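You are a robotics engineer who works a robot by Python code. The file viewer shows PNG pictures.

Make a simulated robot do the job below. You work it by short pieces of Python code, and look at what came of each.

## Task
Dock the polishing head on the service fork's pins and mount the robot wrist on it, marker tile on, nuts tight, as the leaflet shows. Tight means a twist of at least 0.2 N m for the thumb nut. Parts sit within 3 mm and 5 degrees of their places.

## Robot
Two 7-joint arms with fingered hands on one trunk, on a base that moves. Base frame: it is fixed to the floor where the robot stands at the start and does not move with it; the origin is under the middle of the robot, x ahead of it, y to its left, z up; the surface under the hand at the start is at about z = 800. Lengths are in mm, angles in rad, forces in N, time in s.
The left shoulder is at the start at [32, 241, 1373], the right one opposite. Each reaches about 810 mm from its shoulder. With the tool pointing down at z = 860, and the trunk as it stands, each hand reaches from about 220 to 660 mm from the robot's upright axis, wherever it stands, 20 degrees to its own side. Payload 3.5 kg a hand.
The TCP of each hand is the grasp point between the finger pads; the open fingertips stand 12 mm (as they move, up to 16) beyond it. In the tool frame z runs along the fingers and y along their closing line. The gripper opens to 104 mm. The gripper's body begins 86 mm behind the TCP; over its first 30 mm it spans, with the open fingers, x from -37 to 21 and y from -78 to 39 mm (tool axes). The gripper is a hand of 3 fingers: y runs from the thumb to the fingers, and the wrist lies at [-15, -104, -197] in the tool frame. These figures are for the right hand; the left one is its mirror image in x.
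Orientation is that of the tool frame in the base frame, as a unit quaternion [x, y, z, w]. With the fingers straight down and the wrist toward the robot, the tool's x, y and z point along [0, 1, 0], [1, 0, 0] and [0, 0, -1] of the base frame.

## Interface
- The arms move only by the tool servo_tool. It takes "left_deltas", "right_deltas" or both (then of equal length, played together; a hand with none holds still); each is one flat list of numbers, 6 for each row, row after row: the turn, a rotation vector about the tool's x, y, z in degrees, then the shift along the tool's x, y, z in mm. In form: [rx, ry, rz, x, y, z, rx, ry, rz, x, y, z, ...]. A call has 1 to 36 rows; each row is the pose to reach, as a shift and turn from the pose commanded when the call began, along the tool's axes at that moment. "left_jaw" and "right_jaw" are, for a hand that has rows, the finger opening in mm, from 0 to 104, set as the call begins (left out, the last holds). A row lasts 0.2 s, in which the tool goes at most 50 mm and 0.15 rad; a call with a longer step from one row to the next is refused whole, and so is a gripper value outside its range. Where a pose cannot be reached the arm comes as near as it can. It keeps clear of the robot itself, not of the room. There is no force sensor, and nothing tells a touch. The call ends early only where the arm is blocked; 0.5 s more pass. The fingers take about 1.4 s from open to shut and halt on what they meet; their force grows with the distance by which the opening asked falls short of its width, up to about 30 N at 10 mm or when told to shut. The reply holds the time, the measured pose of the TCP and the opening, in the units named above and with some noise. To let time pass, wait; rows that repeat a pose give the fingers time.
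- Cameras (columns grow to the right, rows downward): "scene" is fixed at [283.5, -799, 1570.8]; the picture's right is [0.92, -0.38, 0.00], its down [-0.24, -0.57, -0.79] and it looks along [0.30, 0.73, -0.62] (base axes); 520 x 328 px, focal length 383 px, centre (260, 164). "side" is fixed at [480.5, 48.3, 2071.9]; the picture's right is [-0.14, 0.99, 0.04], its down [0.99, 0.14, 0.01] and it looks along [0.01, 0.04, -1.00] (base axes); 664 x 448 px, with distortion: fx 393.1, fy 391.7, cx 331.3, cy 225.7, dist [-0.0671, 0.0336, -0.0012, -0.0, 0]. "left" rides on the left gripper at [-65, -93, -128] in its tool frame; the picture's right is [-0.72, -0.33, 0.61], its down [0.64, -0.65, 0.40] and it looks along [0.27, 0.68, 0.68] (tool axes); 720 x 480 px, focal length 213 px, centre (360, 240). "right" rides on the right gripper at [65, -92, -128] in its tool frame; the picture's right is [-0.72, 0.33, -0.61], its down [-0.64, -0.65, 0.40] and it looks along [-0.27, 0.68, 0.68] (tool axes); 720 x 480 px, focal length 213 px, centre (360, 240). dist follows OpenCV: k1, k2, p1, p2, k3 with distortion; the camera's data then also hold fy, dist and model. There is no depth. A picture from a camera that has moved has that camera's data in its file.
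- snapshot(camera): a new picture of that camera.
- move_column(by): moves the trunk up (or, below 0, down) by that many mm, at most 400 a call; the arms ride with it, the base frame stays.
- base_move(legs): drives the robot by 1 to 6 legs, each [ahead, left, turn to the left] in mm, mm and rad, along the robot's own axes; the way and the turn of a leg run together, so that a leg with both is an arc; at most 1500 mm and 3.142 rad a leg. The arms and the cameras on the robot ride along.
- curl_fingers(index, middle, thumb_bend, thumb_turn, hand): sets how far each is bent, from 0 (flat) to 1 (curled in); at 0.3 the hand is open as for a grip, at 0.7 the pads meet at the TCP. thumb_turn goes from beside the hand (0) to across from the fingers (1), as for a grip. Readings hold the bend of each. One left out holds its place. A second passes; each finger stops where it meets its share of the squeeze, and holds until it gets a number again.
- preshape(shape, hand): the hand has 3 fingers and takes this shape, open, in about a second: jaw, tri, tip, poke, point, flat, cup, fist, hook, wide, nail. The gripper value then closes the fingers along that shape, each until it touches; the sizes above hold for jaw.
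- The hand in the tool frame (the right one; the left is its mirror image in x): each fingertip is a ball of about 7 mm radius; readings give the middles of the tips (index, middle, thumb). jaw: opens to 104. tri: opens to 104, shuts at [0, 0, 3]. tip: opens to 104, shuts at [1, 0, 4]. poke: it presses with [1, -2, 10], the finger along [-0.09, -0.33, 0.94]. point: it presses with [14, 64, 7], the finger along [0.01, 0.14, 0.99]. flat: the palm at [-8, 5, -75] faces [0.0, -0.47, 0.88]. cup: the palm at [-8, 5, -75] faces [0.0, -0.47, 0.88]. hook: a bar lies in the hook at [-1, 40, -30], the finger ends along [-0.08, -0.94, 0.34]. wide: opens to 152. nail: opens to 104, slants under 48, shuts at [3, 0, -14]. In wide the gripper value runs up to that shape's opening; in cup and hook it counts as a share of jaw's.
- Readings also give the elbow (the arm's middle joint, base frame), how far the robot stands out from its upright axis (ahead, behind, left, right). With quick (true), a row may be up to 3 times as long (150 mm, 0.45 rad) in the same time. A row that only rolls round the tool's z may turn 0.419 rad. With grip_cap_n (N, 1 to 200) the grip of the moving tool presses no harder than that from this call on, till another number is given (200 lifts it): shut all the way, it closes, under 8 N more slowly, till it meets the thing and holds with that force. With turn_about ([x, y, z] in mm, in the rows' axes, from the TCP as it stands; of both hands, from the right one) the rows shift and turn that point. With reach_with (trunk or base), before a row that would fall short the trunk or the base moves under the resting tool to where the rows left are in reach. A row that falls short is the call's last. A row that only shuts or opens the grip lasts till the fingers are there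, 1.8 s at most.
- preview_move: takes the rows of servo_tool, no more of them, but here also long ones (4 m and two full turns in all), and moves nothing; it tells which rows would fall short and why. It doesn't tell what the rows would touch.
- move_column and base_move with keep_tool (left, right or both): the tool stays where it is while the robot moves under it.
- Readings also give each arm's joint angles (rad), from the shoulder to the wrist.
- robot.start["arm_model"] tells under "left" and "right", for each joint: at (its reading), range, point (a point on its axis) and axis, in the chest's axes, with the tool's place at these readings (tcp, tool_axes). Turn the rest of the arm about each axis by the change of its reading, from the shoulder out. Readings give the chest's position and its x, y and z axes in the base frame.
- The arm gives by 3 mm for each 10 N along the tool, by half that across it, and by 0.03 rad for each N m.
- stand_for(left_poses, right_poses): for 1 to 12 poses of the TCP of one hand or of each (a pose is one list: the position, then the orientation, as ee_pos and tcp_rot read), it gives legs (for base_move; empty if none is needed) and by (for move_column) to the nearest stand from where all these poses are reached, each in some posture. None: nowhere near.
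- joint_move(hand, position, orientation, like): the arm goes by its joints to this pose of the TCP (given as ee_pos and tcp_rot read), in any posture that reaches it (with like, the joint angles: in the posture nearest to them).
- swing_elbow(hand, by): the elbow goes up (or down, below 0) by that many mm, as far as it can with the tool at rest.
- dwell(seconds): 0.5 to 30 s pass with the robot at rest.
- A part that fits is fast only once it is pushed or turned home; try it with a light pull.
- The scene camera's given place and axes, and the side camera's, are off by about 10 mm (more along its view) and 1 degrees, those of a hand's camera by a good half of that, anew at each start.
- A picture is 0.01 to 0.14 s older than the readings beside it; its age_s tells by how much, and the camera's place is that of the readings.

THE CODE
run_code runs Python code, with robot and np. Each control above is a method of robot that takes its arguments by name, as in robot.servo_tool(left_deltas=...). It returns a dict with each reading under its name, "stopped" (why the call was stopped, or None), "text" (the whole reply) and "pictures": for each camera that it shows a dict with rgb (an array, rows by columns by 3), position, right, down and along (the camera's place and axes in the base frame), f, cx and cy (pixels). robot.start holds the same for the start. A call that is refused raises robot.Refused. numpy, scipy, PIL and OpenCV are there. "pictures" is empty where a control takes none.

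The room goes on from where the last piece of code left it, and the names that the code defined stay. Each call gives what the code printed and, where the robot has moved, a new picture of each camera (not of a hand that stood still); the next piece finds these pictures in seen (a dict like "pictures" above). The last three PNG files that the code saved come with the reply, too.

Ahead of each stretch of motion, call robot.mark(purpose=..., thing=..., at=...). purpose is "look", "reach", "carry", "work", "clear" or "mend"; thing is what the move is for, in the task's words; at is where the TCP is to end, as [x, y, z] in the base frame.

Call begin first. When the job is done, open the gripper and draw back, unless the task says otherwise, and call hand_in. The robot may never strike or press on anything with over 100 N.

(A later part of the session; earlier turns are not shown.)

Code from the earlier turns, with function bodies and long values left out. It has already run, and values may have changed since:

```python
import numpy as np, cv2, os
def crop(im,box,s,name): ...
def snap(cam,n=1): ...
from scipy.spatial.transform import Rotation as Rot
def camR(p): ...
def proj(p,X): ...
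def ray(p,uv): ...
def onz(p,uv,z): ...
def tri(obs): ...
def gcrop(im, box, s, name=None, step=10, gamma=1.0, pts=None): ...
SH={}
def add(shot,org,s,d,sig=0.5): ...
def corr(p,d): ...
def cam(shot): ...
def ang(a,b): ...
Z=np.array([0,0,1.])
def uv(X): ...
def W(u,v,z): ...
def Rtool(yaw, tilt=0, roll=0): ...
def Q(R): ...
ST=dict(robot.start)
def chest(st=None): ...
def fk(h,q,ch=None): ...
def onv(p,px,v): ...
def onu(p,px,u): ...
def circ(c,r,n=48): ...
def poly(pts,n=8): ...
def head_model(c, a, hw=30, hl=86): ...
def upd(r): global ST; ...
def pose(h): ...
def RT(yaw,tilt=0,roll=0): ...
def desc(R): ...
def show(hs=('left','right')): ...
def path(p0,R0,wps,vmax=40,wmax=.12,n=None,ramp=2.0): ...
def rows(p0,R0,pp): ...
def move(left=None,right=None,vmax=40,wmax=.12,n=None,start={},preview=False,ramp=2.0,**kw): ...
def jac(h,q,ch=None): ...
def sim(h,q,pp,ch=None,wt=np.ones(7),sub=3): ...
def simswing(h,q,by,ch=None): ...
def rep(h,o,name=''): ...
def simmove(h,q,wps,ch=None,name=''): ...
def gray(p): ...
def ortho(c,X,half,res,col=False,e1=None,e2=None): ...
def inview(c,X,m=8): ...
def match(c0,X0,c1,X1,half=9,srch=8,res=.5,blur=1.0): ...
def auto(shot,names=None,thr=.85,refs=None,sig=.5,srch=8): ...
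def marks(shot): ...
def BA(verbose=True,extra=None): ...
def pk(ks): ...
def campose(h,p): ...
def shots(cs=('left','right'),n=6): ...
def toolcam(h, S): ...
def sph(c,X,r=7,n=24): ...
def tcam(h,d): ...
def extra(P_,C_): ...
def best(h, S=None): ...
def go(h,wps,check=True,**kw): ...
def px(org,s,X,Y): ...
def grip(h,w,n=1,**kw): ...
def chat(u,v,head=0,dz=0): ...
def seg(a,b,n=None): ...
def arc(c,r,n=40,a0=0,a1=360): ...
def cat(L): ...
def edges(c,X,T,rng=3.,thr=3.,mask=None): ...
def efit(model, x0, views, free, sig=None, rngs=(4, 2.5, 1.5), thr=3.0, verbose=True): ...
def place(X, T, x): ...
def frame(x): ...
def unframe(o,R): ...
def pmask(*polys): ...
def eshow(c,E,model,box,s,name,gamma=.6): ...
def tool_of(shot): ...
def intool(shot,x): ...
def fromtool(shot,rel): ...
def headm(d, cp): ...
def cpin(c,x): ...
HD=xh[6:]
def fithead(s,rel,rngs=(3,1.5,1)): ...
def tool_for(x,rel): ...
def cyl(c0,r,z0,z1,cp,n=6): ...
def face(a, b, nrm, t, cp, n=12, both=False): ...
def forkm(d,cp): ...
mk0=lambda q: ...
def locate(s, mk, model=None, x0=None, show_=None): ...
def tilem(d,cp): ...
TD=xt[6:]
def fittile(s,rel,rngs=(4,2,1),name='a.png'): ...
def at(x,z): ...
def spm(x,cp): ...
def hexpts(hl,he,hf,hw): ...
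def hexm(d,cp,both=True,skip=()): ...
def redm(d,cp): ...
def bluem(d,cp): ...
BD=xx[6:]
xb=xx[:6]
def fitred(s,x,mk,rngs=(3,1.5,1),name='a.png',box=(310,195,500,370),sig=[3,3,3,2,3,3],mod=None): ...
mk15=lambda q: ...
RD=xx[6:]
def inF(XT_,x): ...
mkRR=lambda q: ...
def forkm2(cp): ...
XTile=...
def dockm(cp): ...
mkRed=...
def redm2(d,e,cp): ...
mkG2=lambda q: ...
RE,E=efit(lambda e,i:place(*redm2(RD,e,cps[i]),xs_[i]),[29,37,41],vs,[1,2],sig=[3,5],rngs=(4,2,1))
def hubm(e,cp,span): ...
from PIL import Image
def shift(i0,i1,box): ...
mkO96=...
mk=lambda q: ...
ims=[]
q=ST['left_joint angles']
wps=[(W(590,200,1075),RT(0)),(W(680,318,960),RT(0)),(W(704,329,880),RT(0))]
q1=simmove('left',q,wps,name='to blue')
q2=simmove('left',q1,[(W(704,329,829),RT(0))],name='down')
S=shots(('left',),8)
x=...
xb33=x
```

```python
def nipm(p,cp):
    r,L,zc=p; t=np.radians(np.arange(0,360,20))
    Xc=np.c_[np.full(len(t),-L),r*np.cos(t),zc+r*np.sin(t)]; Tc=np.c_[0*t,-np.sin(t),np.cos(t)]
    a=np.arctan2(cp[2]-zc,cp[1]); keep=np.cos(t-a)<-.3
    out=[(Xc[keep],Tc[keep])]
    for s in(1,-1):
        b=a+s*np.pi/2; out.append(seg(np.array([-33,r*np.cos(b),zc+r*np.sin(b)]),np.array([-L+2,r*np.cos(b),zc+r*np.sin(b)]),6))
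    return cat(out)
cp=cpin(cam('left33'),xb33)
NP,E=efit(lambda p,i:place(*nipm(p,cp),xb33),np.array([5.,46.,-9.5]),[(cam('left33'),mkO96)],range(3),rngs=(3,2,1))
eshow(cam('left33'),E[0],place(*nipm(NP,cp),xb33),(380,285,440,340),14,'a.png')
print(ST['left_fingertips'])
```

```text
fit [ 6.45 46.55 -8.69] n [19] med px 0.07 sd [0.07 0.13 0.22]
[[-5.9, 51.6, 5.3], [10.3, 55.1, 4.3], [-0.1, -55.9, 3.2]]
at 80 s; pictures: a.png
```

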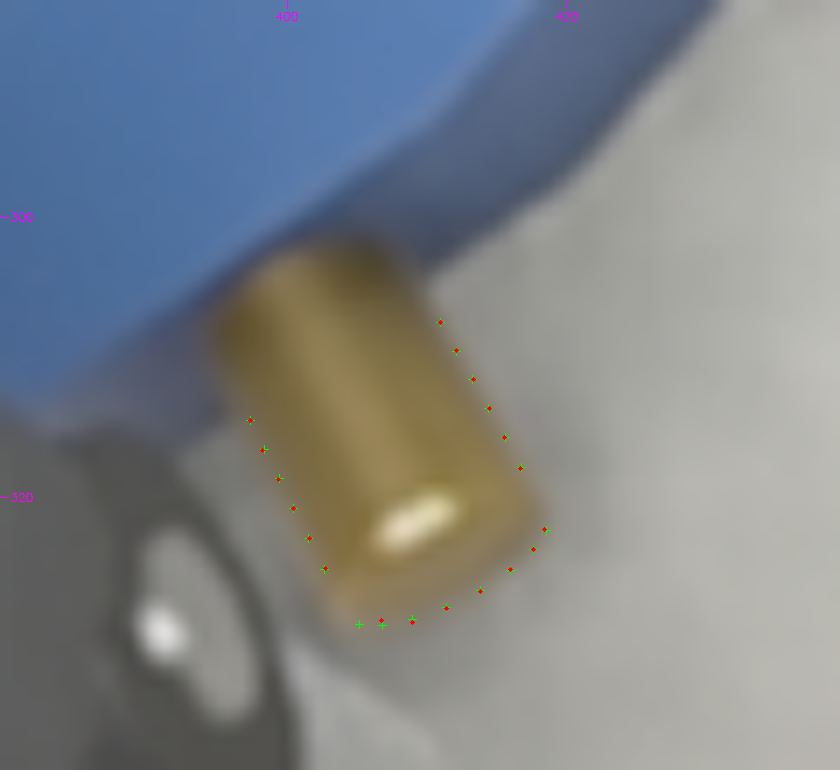

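```python
pt,Rt=tool_of('left33')
r=move(left=[(W(705.6,329.7,832.0),RT(0.2))],start={'left':(pt,Rt)},vmax=16,ramp=1.5,left_jaw=92)
show(['left'])
S=shots(('left',),4)
x,rel=fitred('left34',xb33,mkO96,name='a.png',box=(300,170,500,345),mod=lambda cp:bluem(BD,cp),sig=[3,3,1.5,2,.3,.3])
```

```text
left uvz [706.63 328.05 831.2 ] yaw,tilt,roll [-0.14  0.26 -0.23] w 94.0 elbow [ 334.11  329.51 1106.3 ] q [0.862, 0.614, -0.654, 0.73, 0.855, -0.705, 0.052]
t 81.4 base [45.5, -23.5, -0.001] chest [68.9, -25.7, 1275.6] [0.9969, 0.0013, -0.0784]
shots 34
fit [714.98 328.79 838.     0.33   0.47   0.35] n [65] med px 0.05 sd [0.13 0.08 0.17 0.13 0.15 0.26]
[ 0.7   8.55 -6.39]
at 81 s; pictures: scene, left, side, a.png
```

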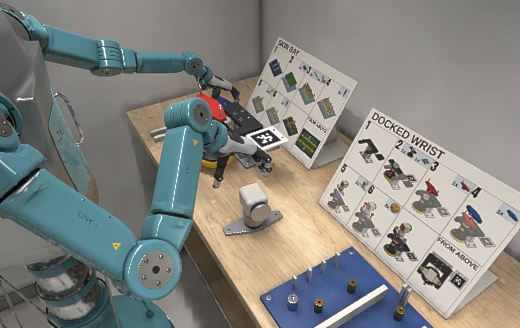

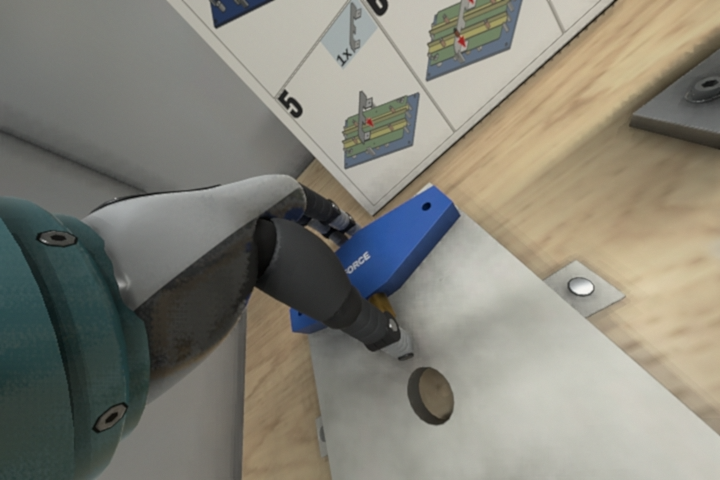

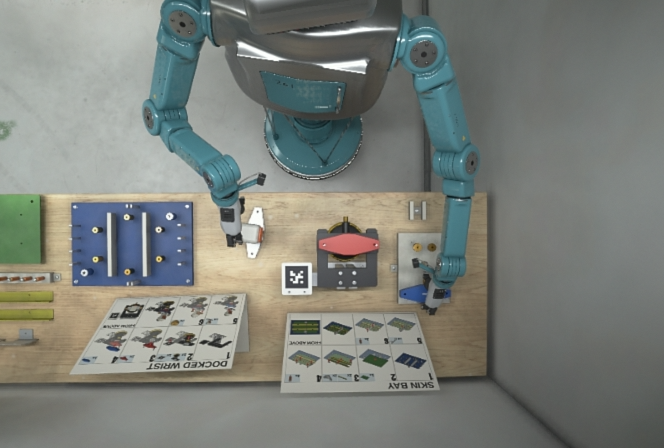

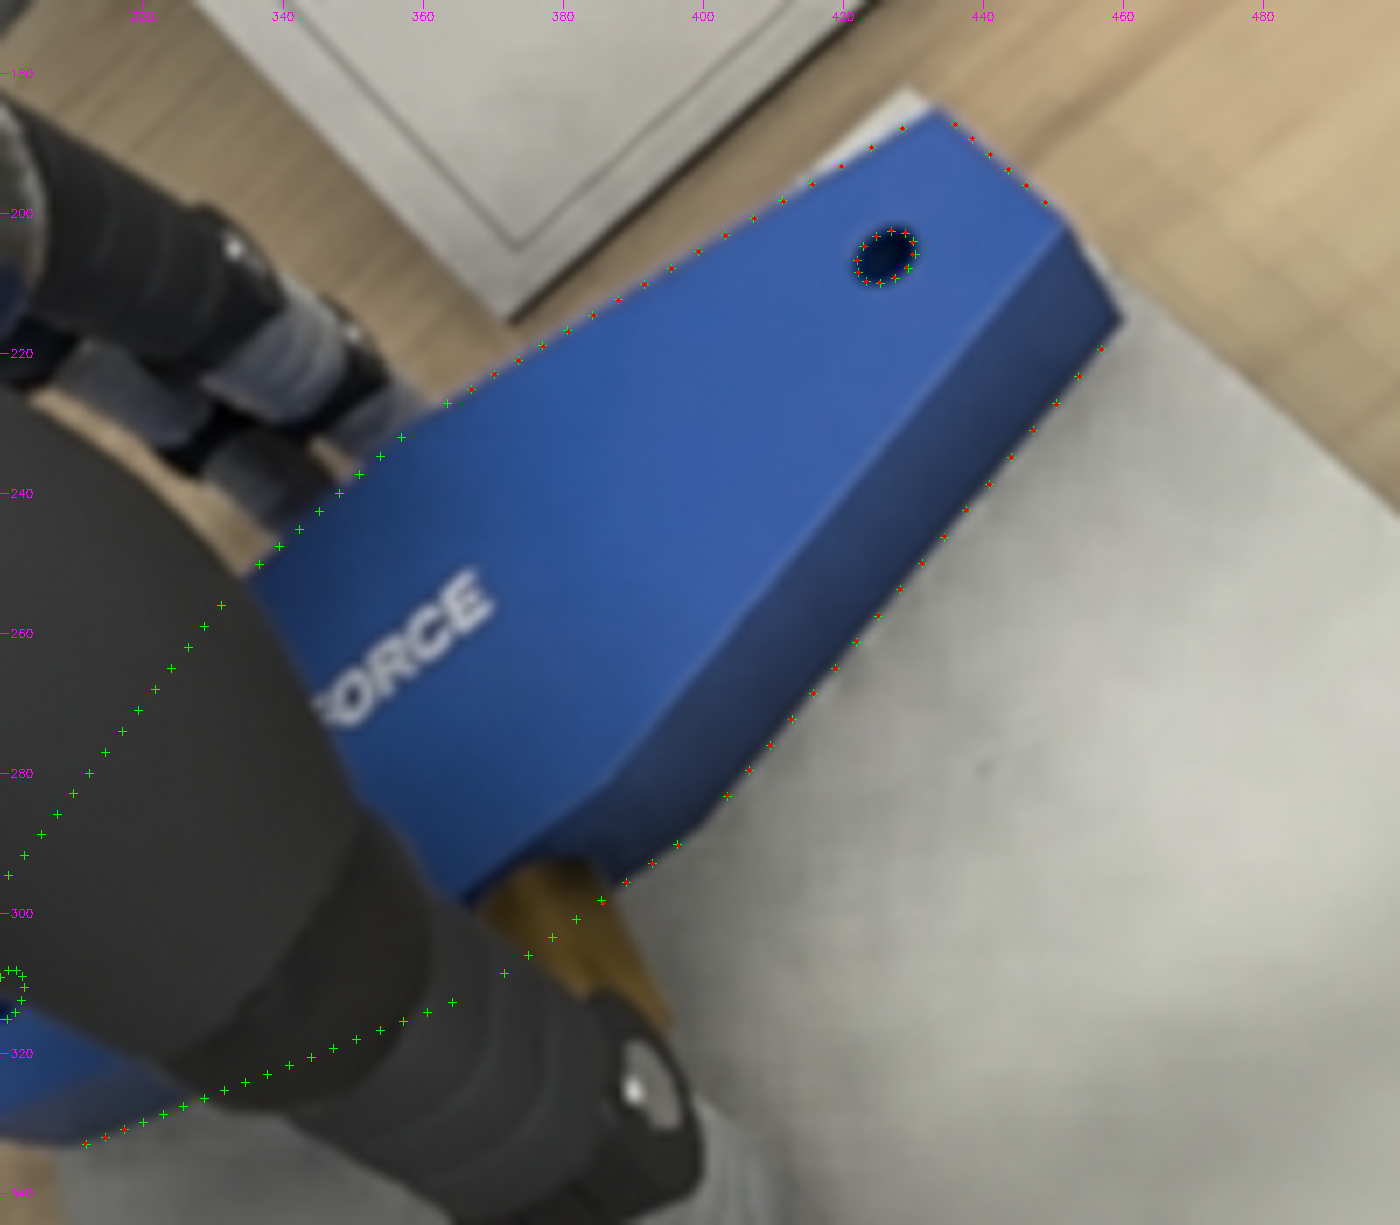

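```python
grip('left',0,grip_cap_n=20)
S=shots(('left',),4)
x,rel=fitred('left35',x,mkO96,name='a.png',box=(280,170,480,355),mod=lambda cp:bluem(BD,cp),sig=[3,3,1.5,2,2,2]); print(Rot.from_matrix(rel[1]).as_euler('xyz',degrees=True))
```

```text
width 72.9 [[-6.1, 41.4, 4.5], [10.5, 40.8, 4.3], [-0.8, -43.3, 4.0]] [0.44, 0.44, 0.41, 0.99]
shots 35
fit [714.16 328.94 837.94   0.62   0.39   0.67] n [66] med px 0.04 sd [0.13 0.09 0.19 0.15 0.17 0.39]
[ 0.71  7.97 -6.31]
[-179.58   -0.36   89.28]
at 83 s; pictures: scene, left, side, a.png
```

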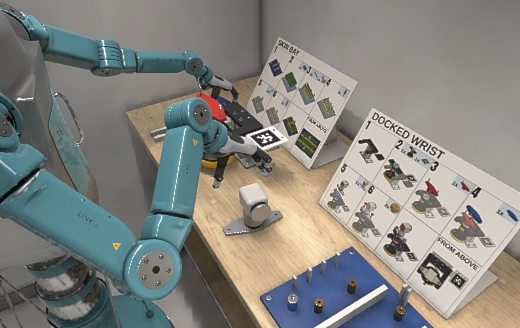

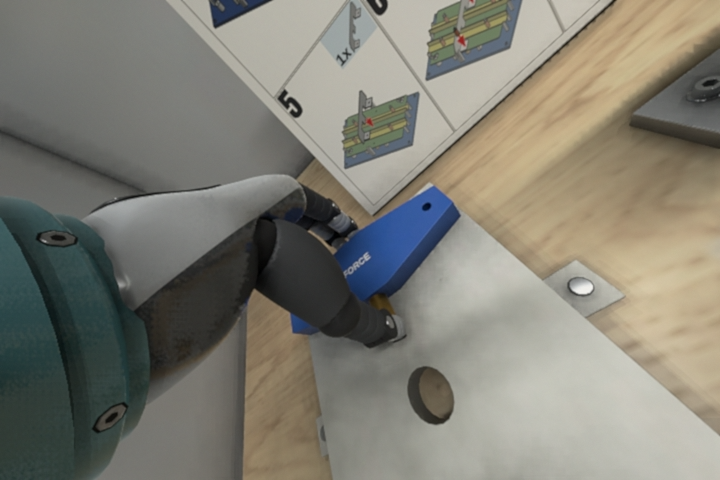

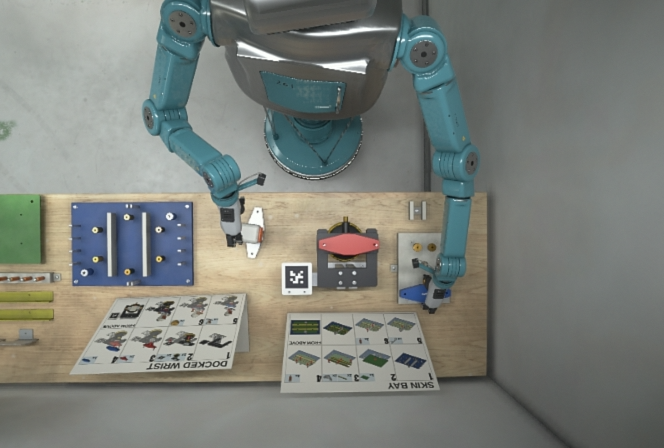

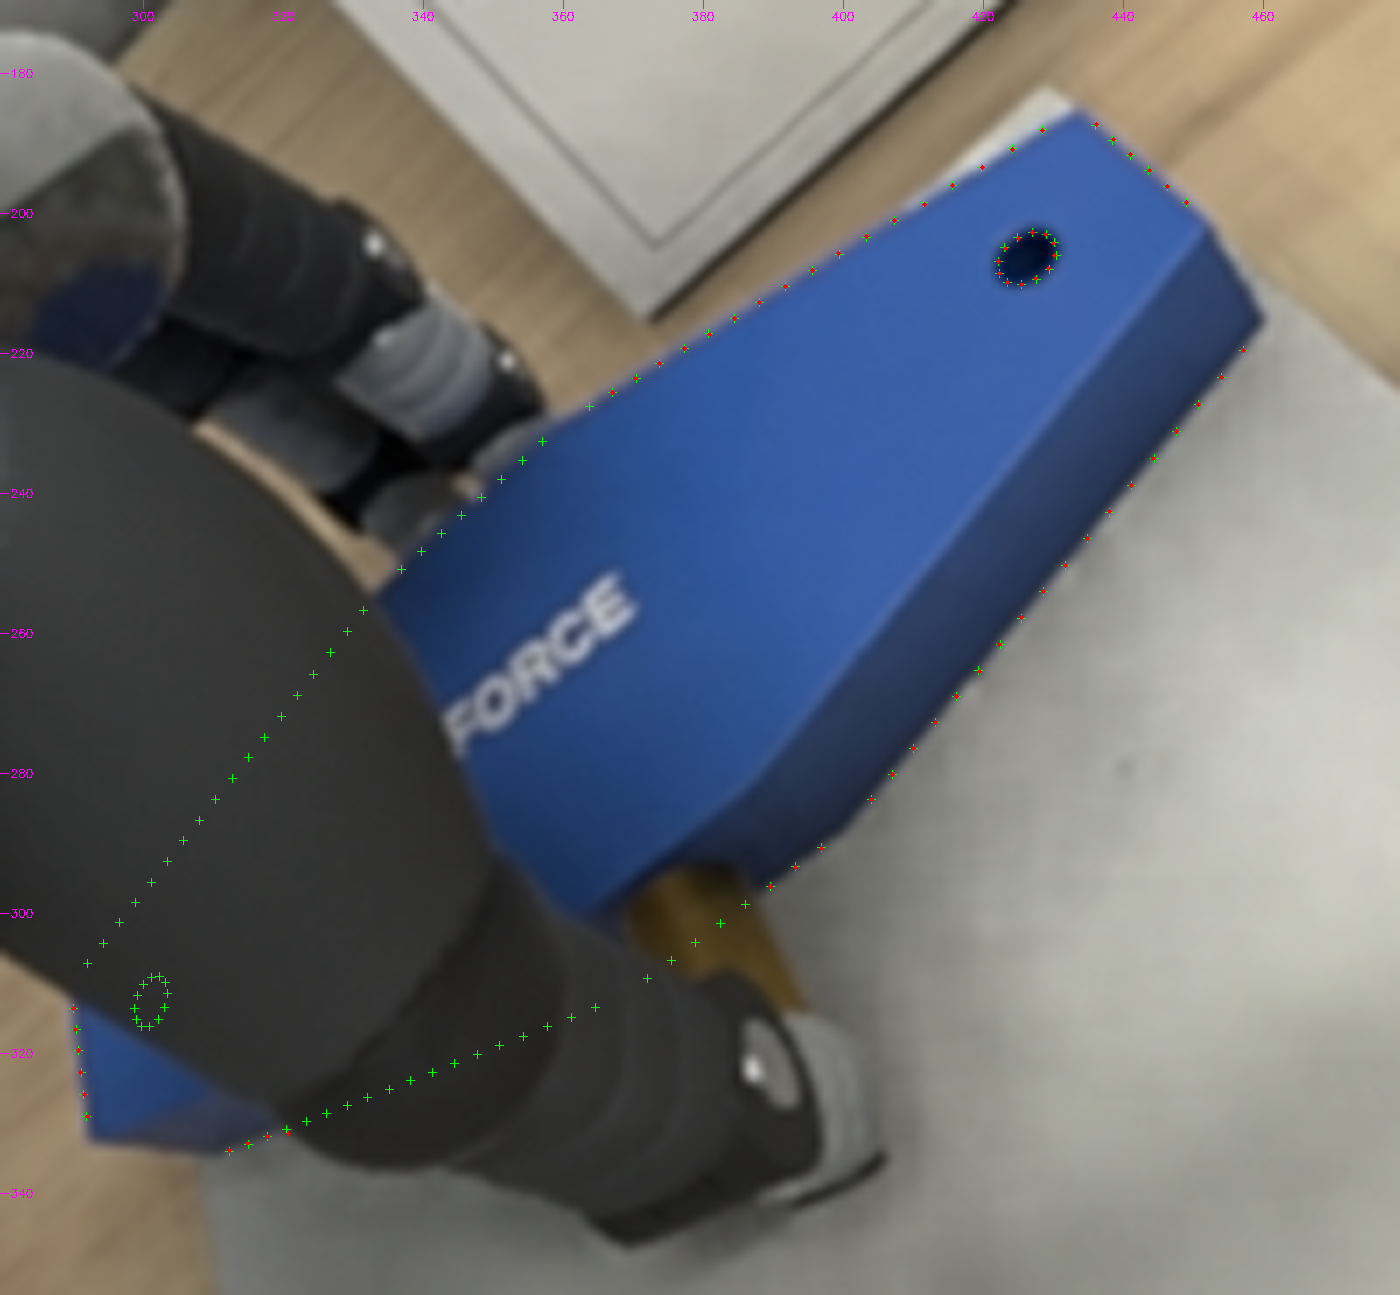

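```python
relB=rel
robot.mark(purpose='carry',thing='blue force plate',at=[float(x) for x in W(536,69.7,1028)])
go('left',[(W(703,327.5,872),RT(0))],vmax=20,ramp=1.5)
S=shots(('left',),4)
x,rel=fitred('left36',fromtool('left36',relB),mkO96,name='a.png',box=(280,170,480,355),mod=lambda cp:bluem(BD,cp),sig=[3,3,1.5,2,2,2]); print(Rot.from_matrix(rel[1]).as_euler('xyz',degrees=True))
```

```text
sim elbow vmax 357 zmin 1110 end elbow [ 323.  357. 1116.] wrist vmax 343 q [ 0.84  0.71 -0.65  0.95  0.81 -0.83  0.18] margin [1.99 1.04 1.91 0.76 2.02 1.18 2.82]
left uvz [704.62 328.13 872.  ] yaw,tilt,roll [-0.14 -0.33  0.14] w 71.7 elbow [ 323.86  357.91 1114.3 ] q [0.833, 0.707, -0.641, 0.956, 0.803, -0.827, 0.183]
t 84.4 base [45.5, -23.5, -0.001] chest [69.2, -25.5, 1275.5] [0.9969, 0.0013, -0.0787]
shots 36
fit [711.59 329.16 879.48   0.37  -0.01   0.04] n [64] med px 0.05 sd [0.17 0.09 0.2  0.19 0.18 0.43]
[ 0.6   7.69 -6.42]
[179.89  -0.18  89.54]
at 84 s; pictures: scene, left, side, a.png
```

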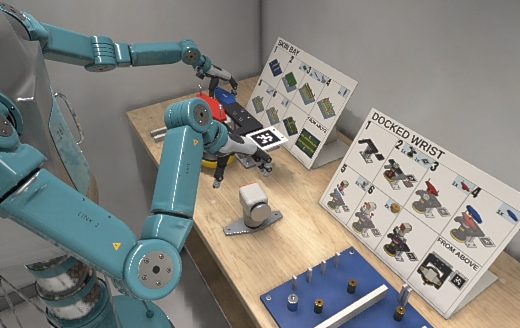

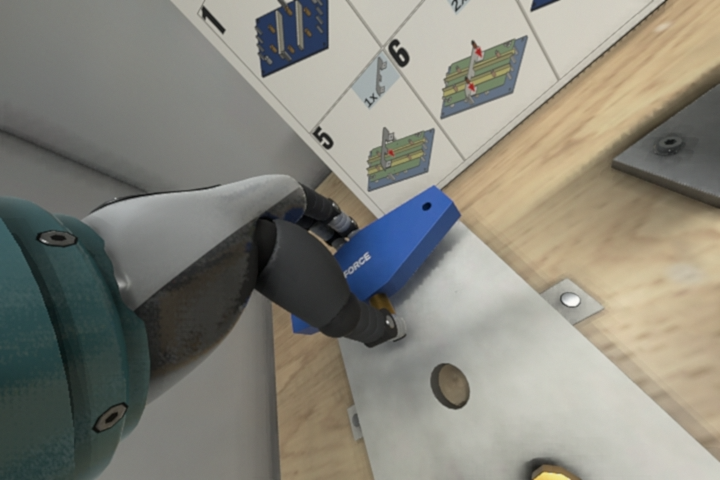

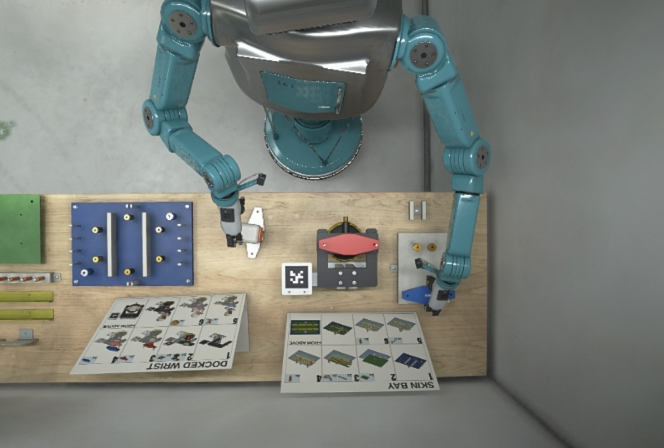

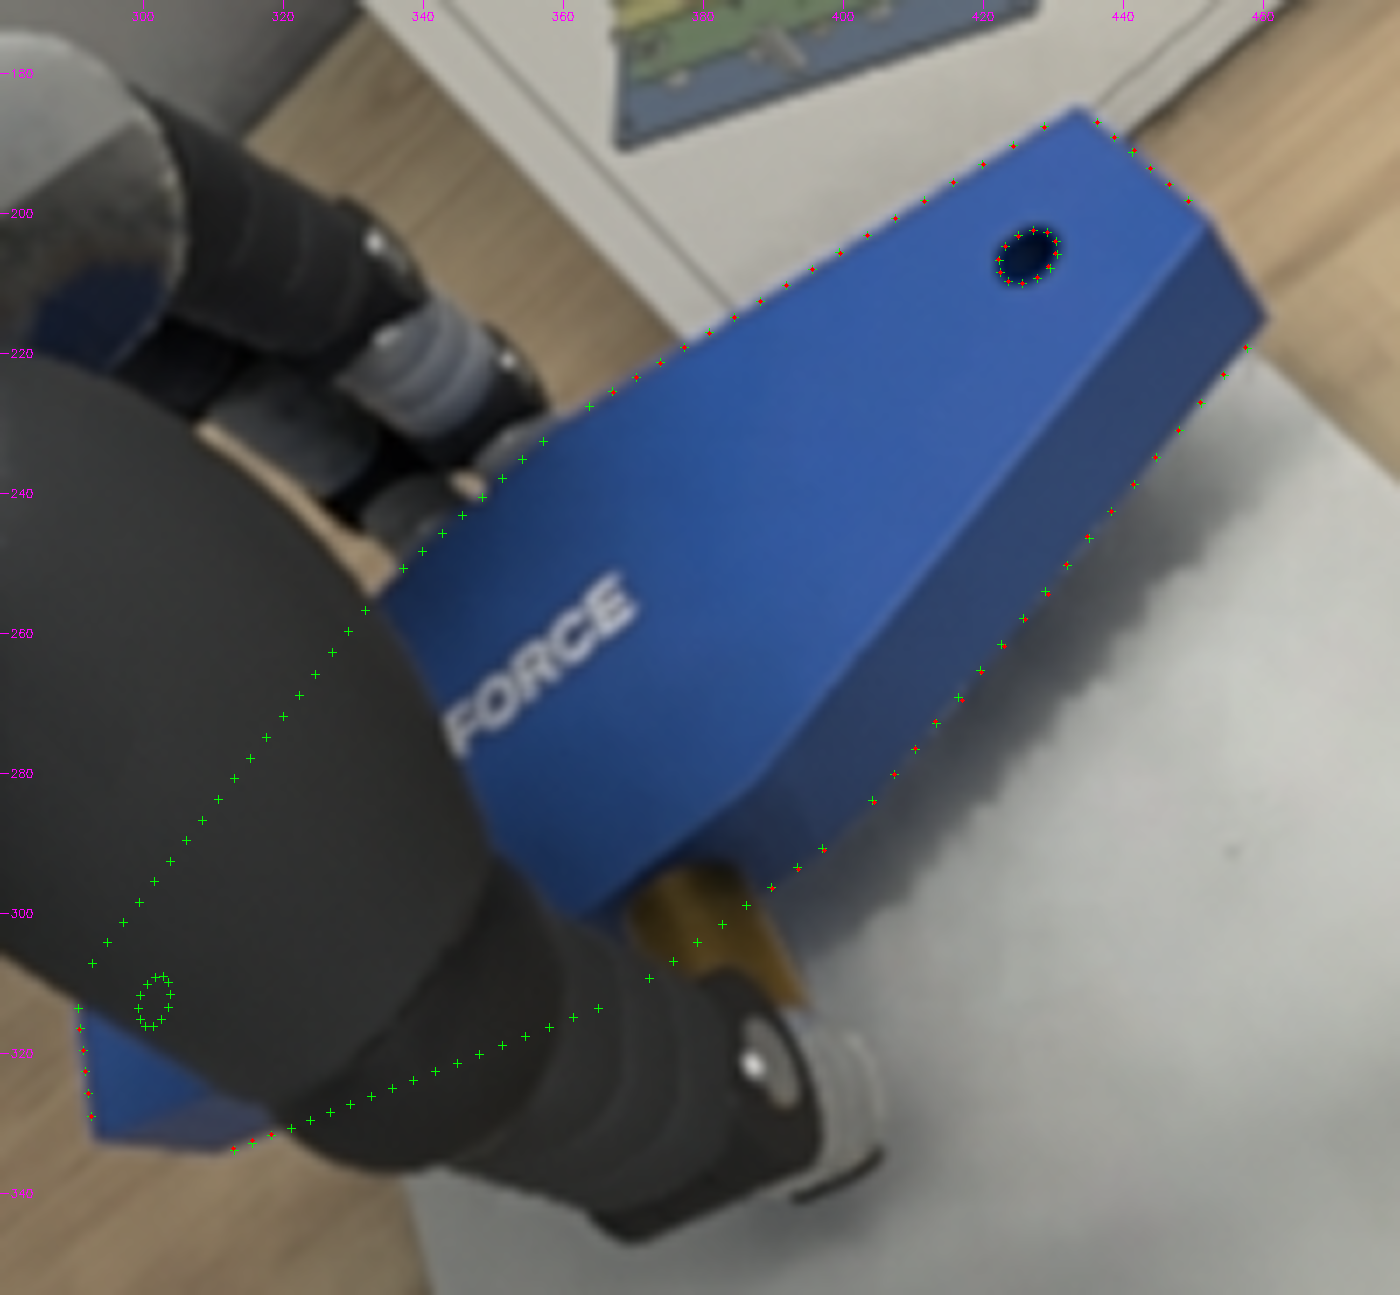

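```python
relB=rel
go('left',[(W(670,312,1000),RT(-.3)),(W(615,255,1085),RT(-.6)),(W(555,130,1090),RT(-.9)),(W(536,69,1080),RT(-1.0))],vmax=36)
S=shots(('left',),8)
Image.fromarray(S['left']['rgb']).resize((1440,960),Image.LANCZOS).save('a.png')
```

```text
sim elbow vmax 420 zmin 1117 end elbow [ 361.  318. 1137.] wrist vmax 343 q [ 1.03  0.59 -0.81  2.12  0.61 -1.9   1.07] margin [1.94 0.99 1.75 0.39 2.   0.11 1.93]
left uvz [ 535.55   67.12 1078.9 ] yaw,tilt,roll [-0.94  0.25 -0.07] w 71.6 elbow [ 364.15  316.9  1141.4 ] q [1.049, 0.592, -0.841, 2.112, 0.621, -1.887, 1.094]
t 87.8 base [45.5, -23.5, -0.001] chest [69.2, -25.7, 1275.2] [0.9969, 0.0014, -0.0788]
shots 37
at 88 s; pictures: scene, left, side, a.png
```

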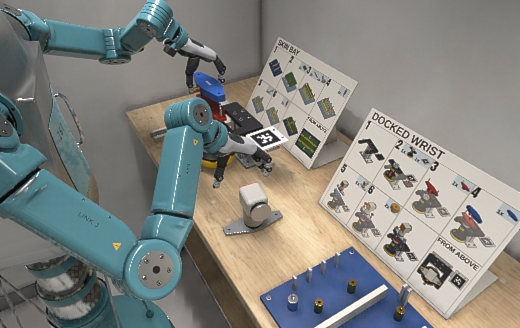

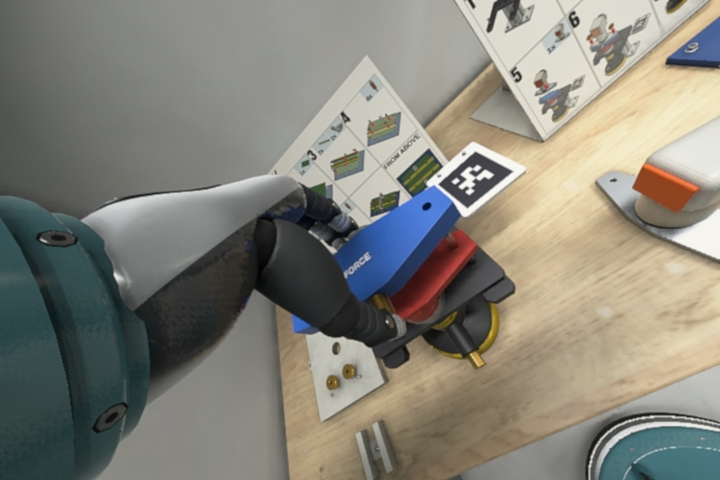

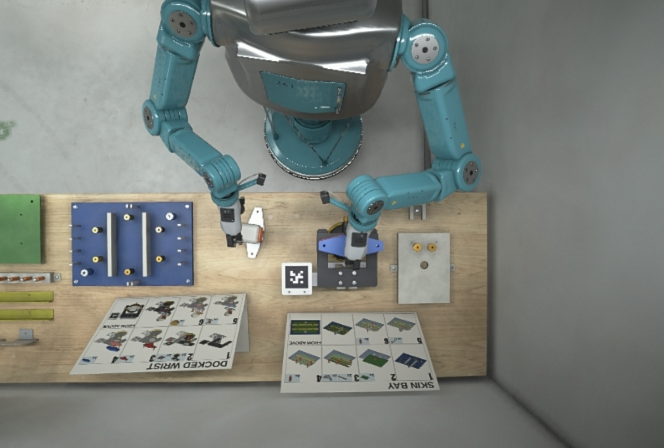

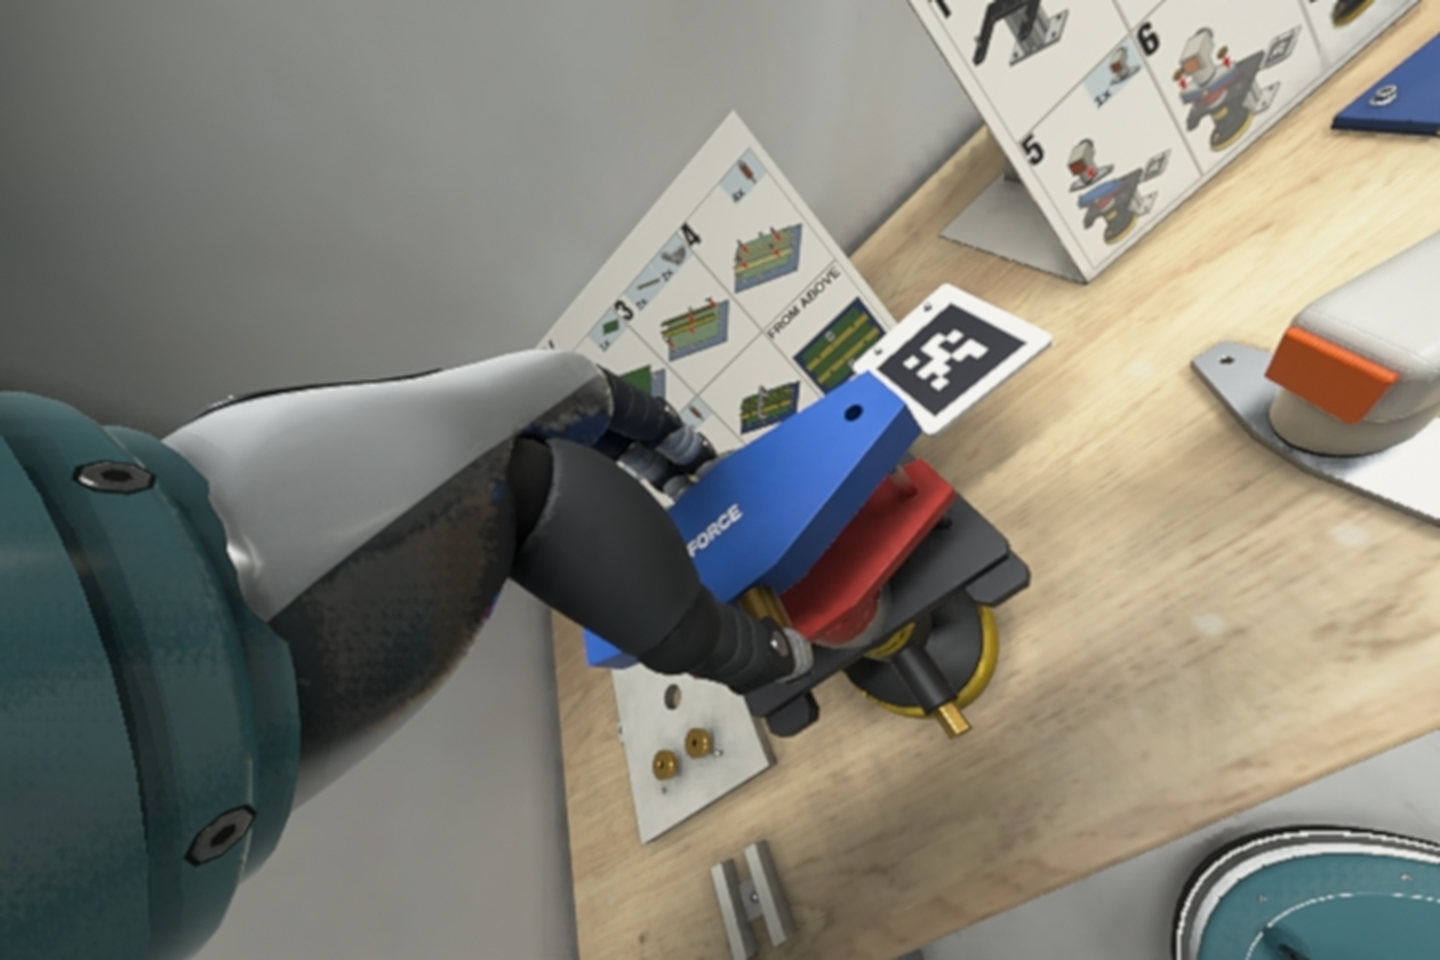

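```python
mkB=pmask([(0,190),(290,170),(335,195),(360,225),(345,250),(355,290),(395,310),(410,322),(410,340),(375,352),(320,338),(250,290),(150,410),(100,480),(0,480)])
bluearea=pmask([(288,310),(340,245),(365,222),(435,182),(457,200),(464,216),(405,297),(395,305),(395,320),(310,340),(290,337)])
redarea=pmask([(390,300),(455,225),(462,226),(481,245),(476,258),(442,298),(442,315),(420,328),(395,325)])
mkD=lambda q: mkB(q)&bluearea(q)&redarea(q)
def dockm3(cp):
    hl,hw=HD[0],HD[1]
    L=[face([-hw,-50,12],[-hw,-32,12],(-1,0),12,cp,5),face([-hw,32,12],[-hw,50,12],(-1,0),12,cp,5),face([-hw+6,hl,12],[hw-6,hl,12],(0,1),12,cp,10),face([-hw+6,-hl,12],[hw-6,-hl,12],(0,-1),26.4,cp,10),
       arc([0,0,12+HD[8]],HD[7],30,120,240),forkm2(cp),inF(tilem(TD,None),XTile)]
    return cat(L)
locate('left37',mkD,model=dockm3,show_=((335,130,550,390),4,'a.png'))
xB,rel=fitred('left37',fromtool('left37',relB),mkB,name='b.png',box=(280,170,490,355),mod=lambda cp:bluem(BD,cp),sig=[3,3,1.5,2,2,2]); print(Rot.from_matrix(rel[1]).as_euler('xyz',degrees=True))
xr0=np.array([543.87,70.37,1014.6,-.6,0,0]); cp=cpin(cam('left37'),xr0)
xr,E=efit(lambda x,i:place(*redm2(RD,RE,cp),x),xr0,[(cam('left37'),lambda q:mkB(q)&bluearea(q))],[0,1,3],rngs=(2.5,1.5,1))
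eshow(cam('left37'),E[0],place(*redm2(RD,RE,cp),xr),(385,215,490,330),9,'c.png',gamma=.7)
print(uv(tool_of('left37')[0]),desc(tool_of('left37')[1]))
```

```text
locate left37 [ 0.02 -0.12 -0.09] [0.43 1.23 0.53] n 233 med 0.21264236472751963
fit [ 541.82   69.48 1086.33   -0.16   -0.85   -0.39] n [63] med px 0.14 sd [0.19 0.11 0.24 0.25 0.23 0.49]
[ 0.75  6.31 -6.88]
[179.09   0.51  89.36]
fit [ 544.     70.57 1014.6    -1.4     0.      0.  ] n [45] med px 0.25 sd [0.12 0.11 0.16]
[ 535.49   68.82 1079.46] [-0.8   0.12  0.05]
at 88 s; pictures: a.png, b.png, c.png
```

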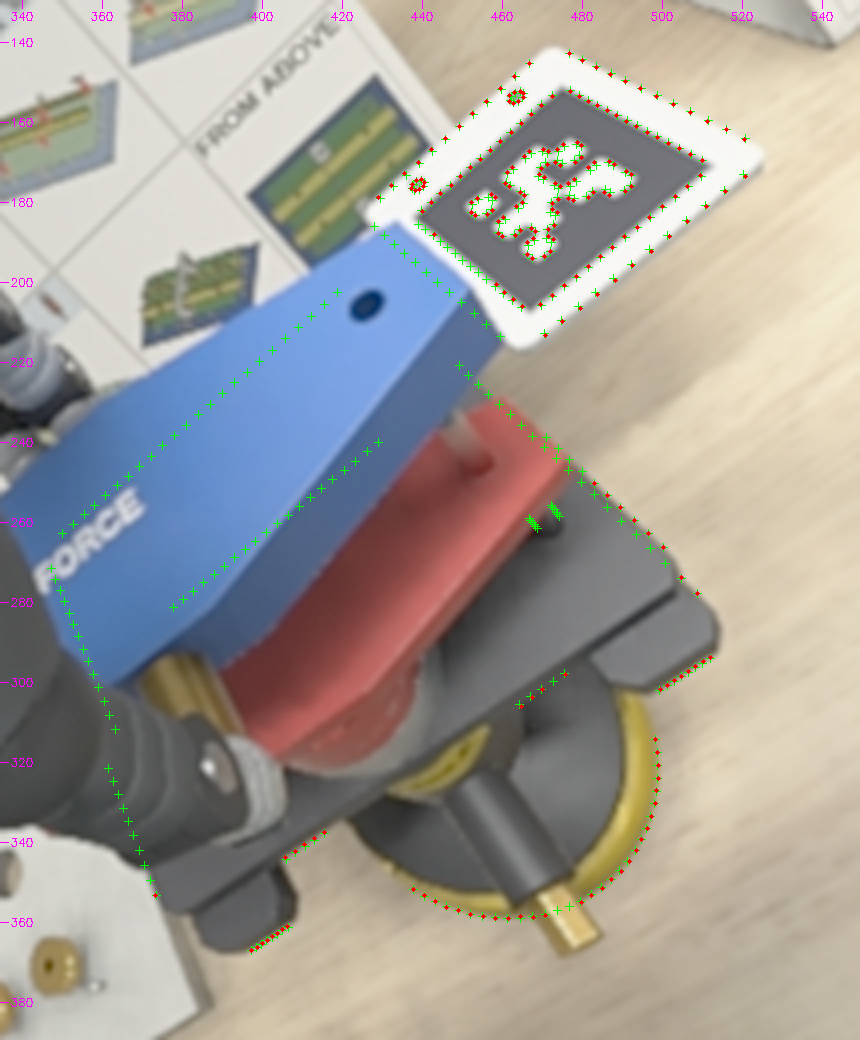

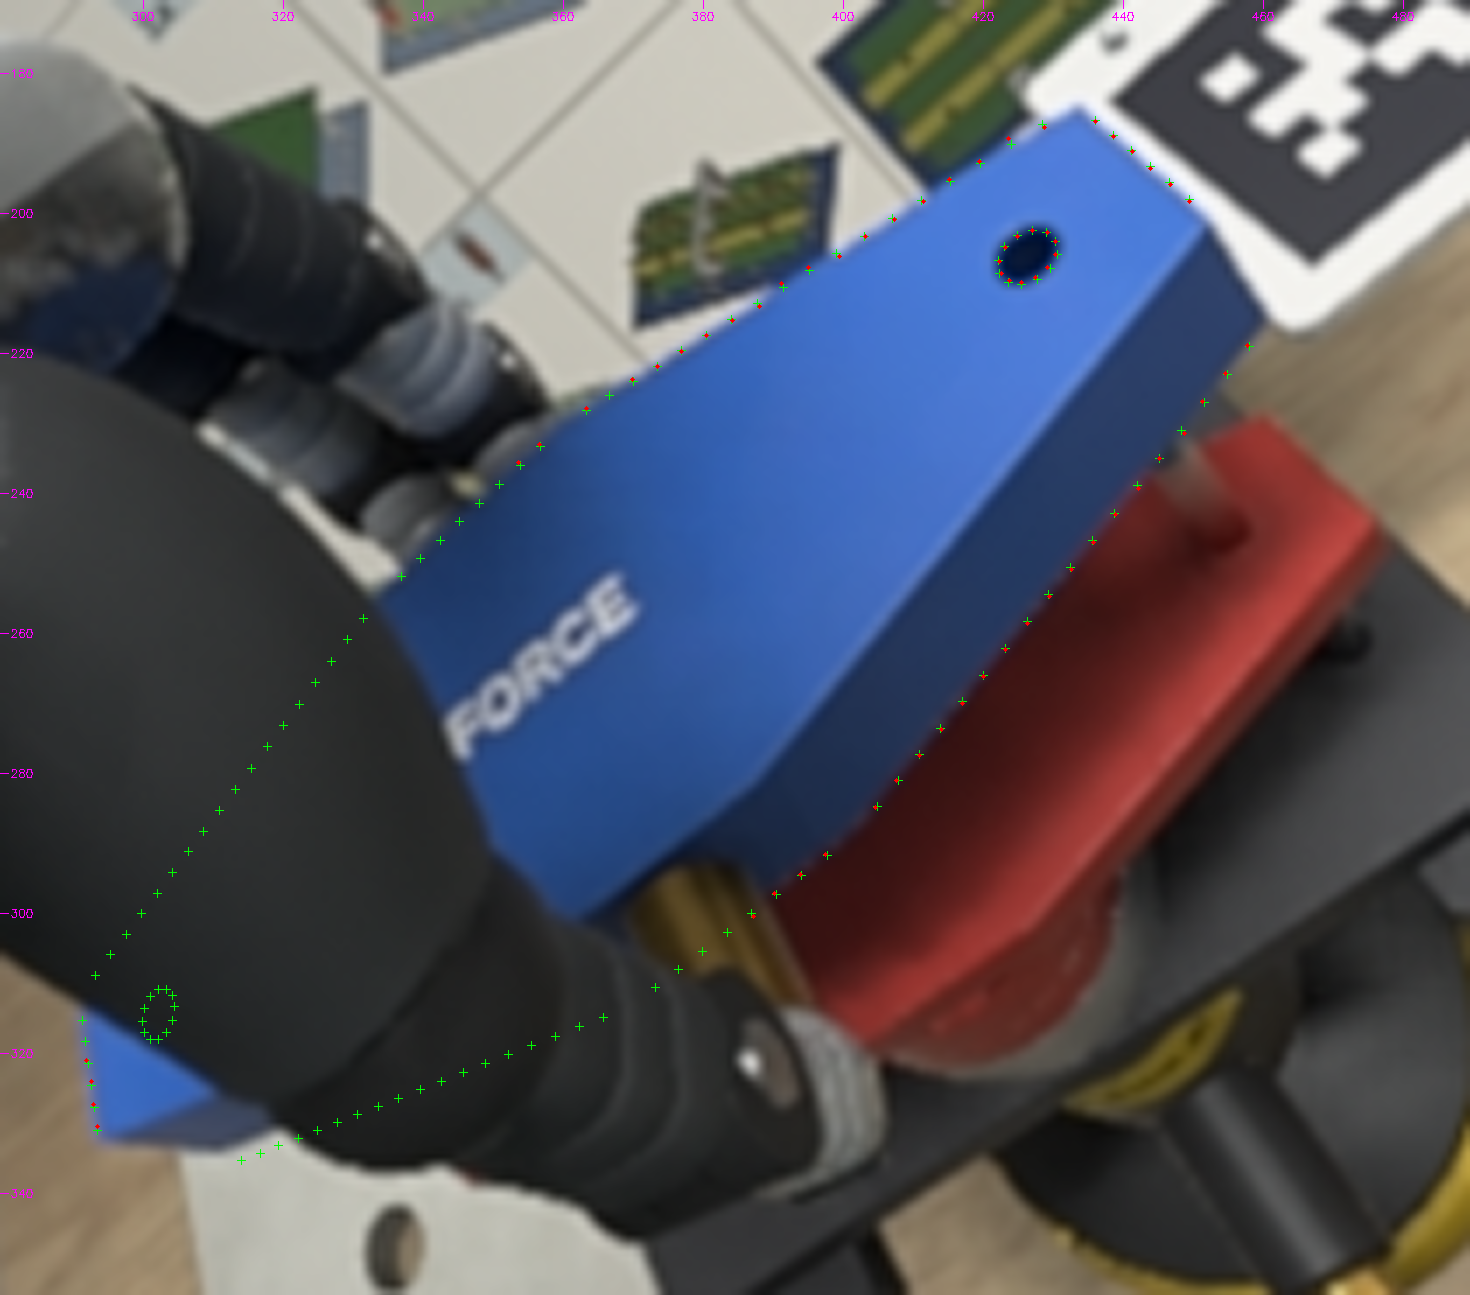

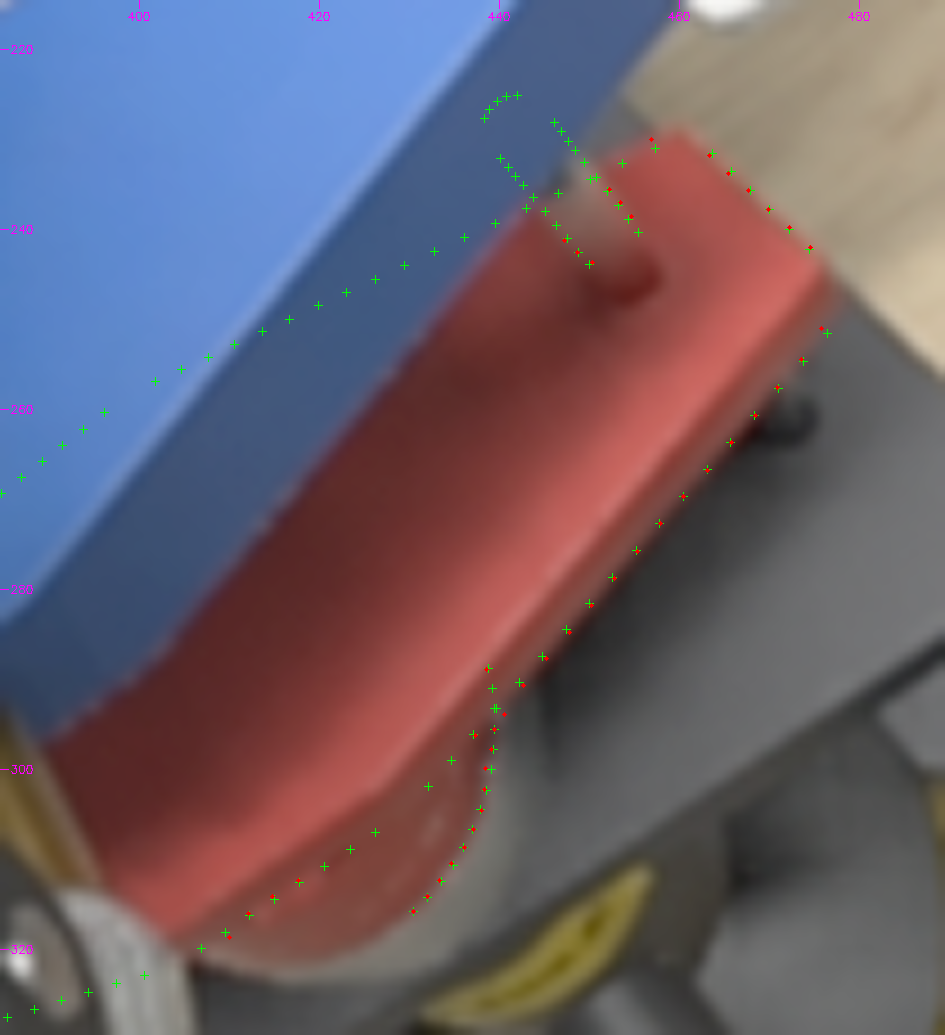

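```python
S=shots(('side',),16)
xB=fromtool('left37',relB); print('blue by rel',xB)
def sidemask(x): 
    c=cam('side38'); o=proj(c,frame(x)[0][None])[0]
    return lambda q: np.abs(q[:,0]-o[0])>15
def hexd(d,cp):
    hl,he,hf,hw,t=d[:5]; P_=hexpts(hl,he,hf,hw); L=[]
    for i in range(8):
        a,b=P_[i],P_[(i+1)%8]; e=(b-a)/np.linalg.norm(b-a); n=np.array([e[1],-e[0]]); n*=np.sign(n@(a+b))
        ln=np.linalg.norm(b-a); out=(cp[:2]-a)@n>0; A=np.array([*(a+4*e),0]); B=np.array([*(b-4*e),0])
        L.append(seg(A-Z*t*out,B-Z*t*out,int(ln/2)))
    return cat(L)
ims=[]
for s,d,x0 in (('side29',RD,np.array([543.9,70.4,1014.6,-1,0,0])),('side38',BD,xB*[1,1,1,1,0,0])):
    cp=cpin(cam(s),x0)
    x,E=efit(lambda x,i:place(*hexd(d,cp),x),x0,[(cam(s),sidemask(x0))],[0,1,3],rngs=(2,1.5,1))
    ims.append(eshow(cam(s),E[0],place(*hexd(d,cp),x),(310,228,392,264),16,None,gamma=.8))
Image.fromarray(np.vstack(ims)).save('a.png'); print(uv(cam('side38')['position']))
```

```text
shots 38
blue by rel [ 543.2    69.3  1085.87   -0.34   -0.06    0.29]
fit [ 544.38   71.29 1014.6    -0.51    0.      0.  ] n [105] med px 0.08 sd [0.1  0.18 0.1 ]
fit [ 543.84   70.34 1085.87   -0.45   -0.      0.  ] n [110] med px 0.11 sd [0.09 0.17 0.09]
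[ 486.99  -14.67 2072.93]
at 88 s; pictures: a.png
```

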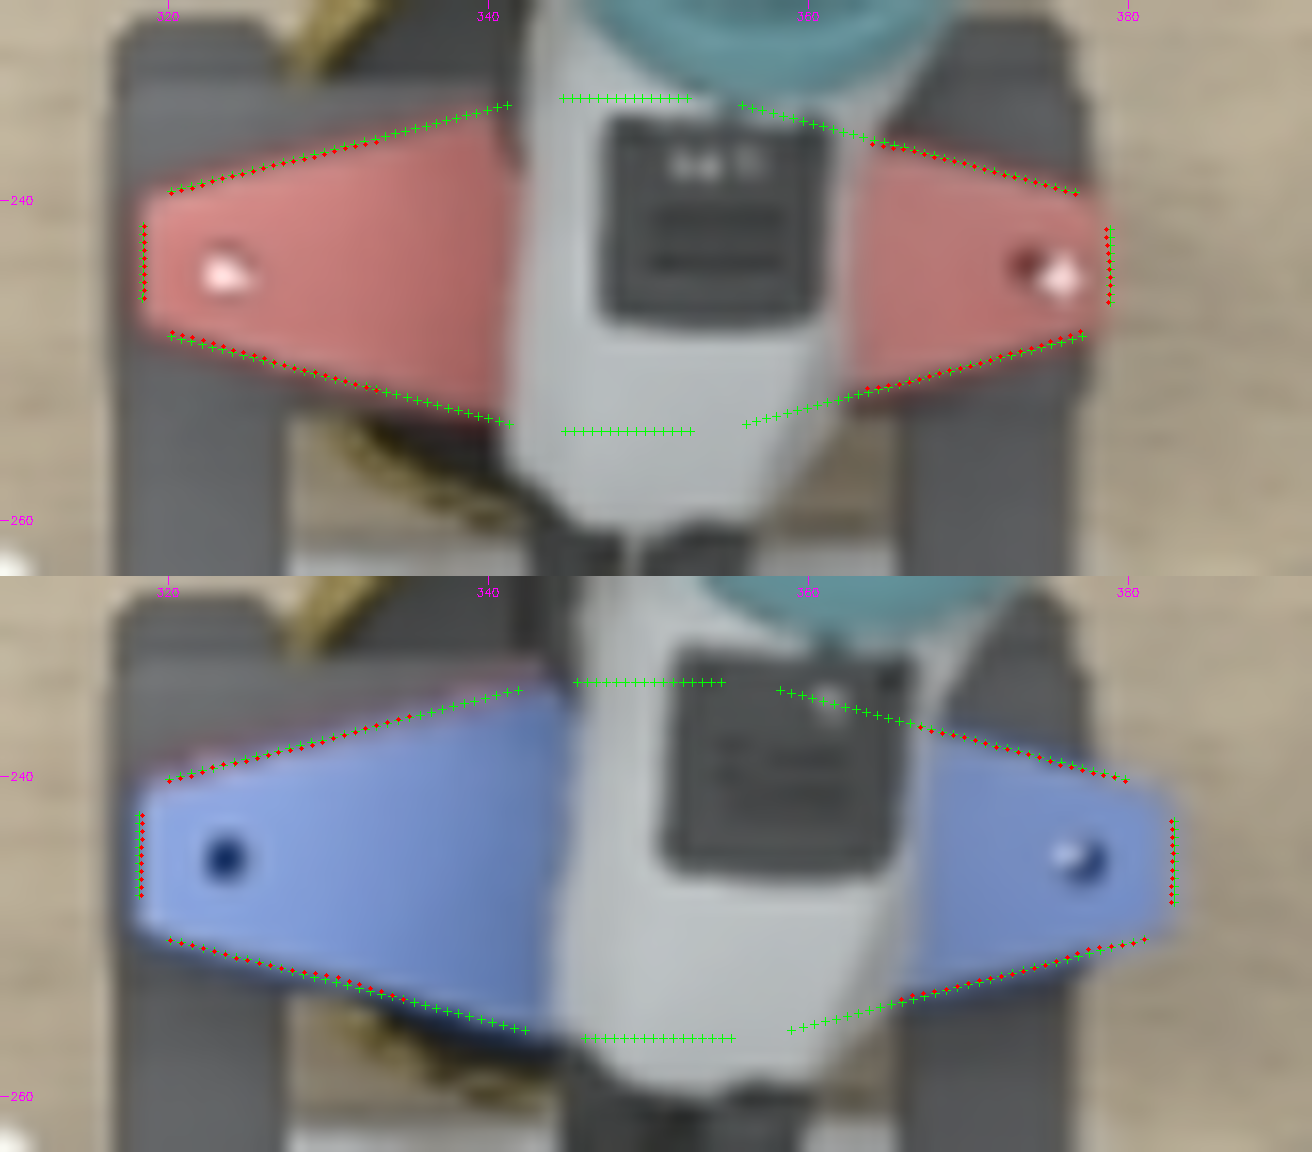

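```python
pt,Rt=tool_of('left37')
tgt=xB+[.6,1.1,-9.,-.2,0,0]; tgt[4:]=0
p1,R1=tool_for(tgt,relB)
r=move(left=[(p1,R1)],start={'left':(pt,Rt)},n=3,ramp=1)
show(['left'])
S=shots(('left','side'),10)
def measB(i,showit=True):
    s='left%d'%i
    locate(s,mkD,model=dockm3); xh=fromtool(s,relB); print('hand cam blue',xh)
    s2='side%d'%i; x0=xh*[1,1,1,1,0,0]; cp=cpin(cam(s2),x0)
    x,E=efit(lambda x,i:place(*hexd(BD,cp),x),x0,[(cam(s2),sidemask(x0))],[0,1,3],rngs=(2,1.5,1))
    a=eshow(cam(s2),E[0],place(*hexd(BD,cp),x),(310,228,392,264),14,None,gamma=.8); Image.fromarray(a).save('a.png')
    gcrop(SH[s][1]['rgb'],(380,170,490,280),9,'b.png',gamma=.7,pts=proj(cam(s),place(*bluem(BD,cpin(cam(s),xh)),xh)[0]))
    return xh,x
xh,xs=measB(39)
```

```text
left uvz [ 536.82   69.67 1070.6 ] yaw,tilt,roll [-0.87 -0.32 -0.02] w 71.3 elbow [ 356.24  324.58 1136.  ] q [1.026, 0.604, -0.852, 2.117, 0.595, -1.861, 1.096]
t 88.8 base [45.5, -23.5, -0.001] chest [69.3, -25.7, 1275.2] [0.9969, 0.0013, -0.0789]
shots 39
locate left39 [ 0.09 -0.16 -0.04] [-0.39  0.73  0.98] n 242 med 0.24806073013965763
hand cam blue [ 543.9    70.82 1077.06   -0.34    0.05   -0.32]
fit [ 544.19   71.42 1077.06    0.19    0.     -0.  ] n [109] med px 0.08 sd [0.1  0.15 0.11]
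at 89 s; pictures: scene, left, side, a.png, b.png
```

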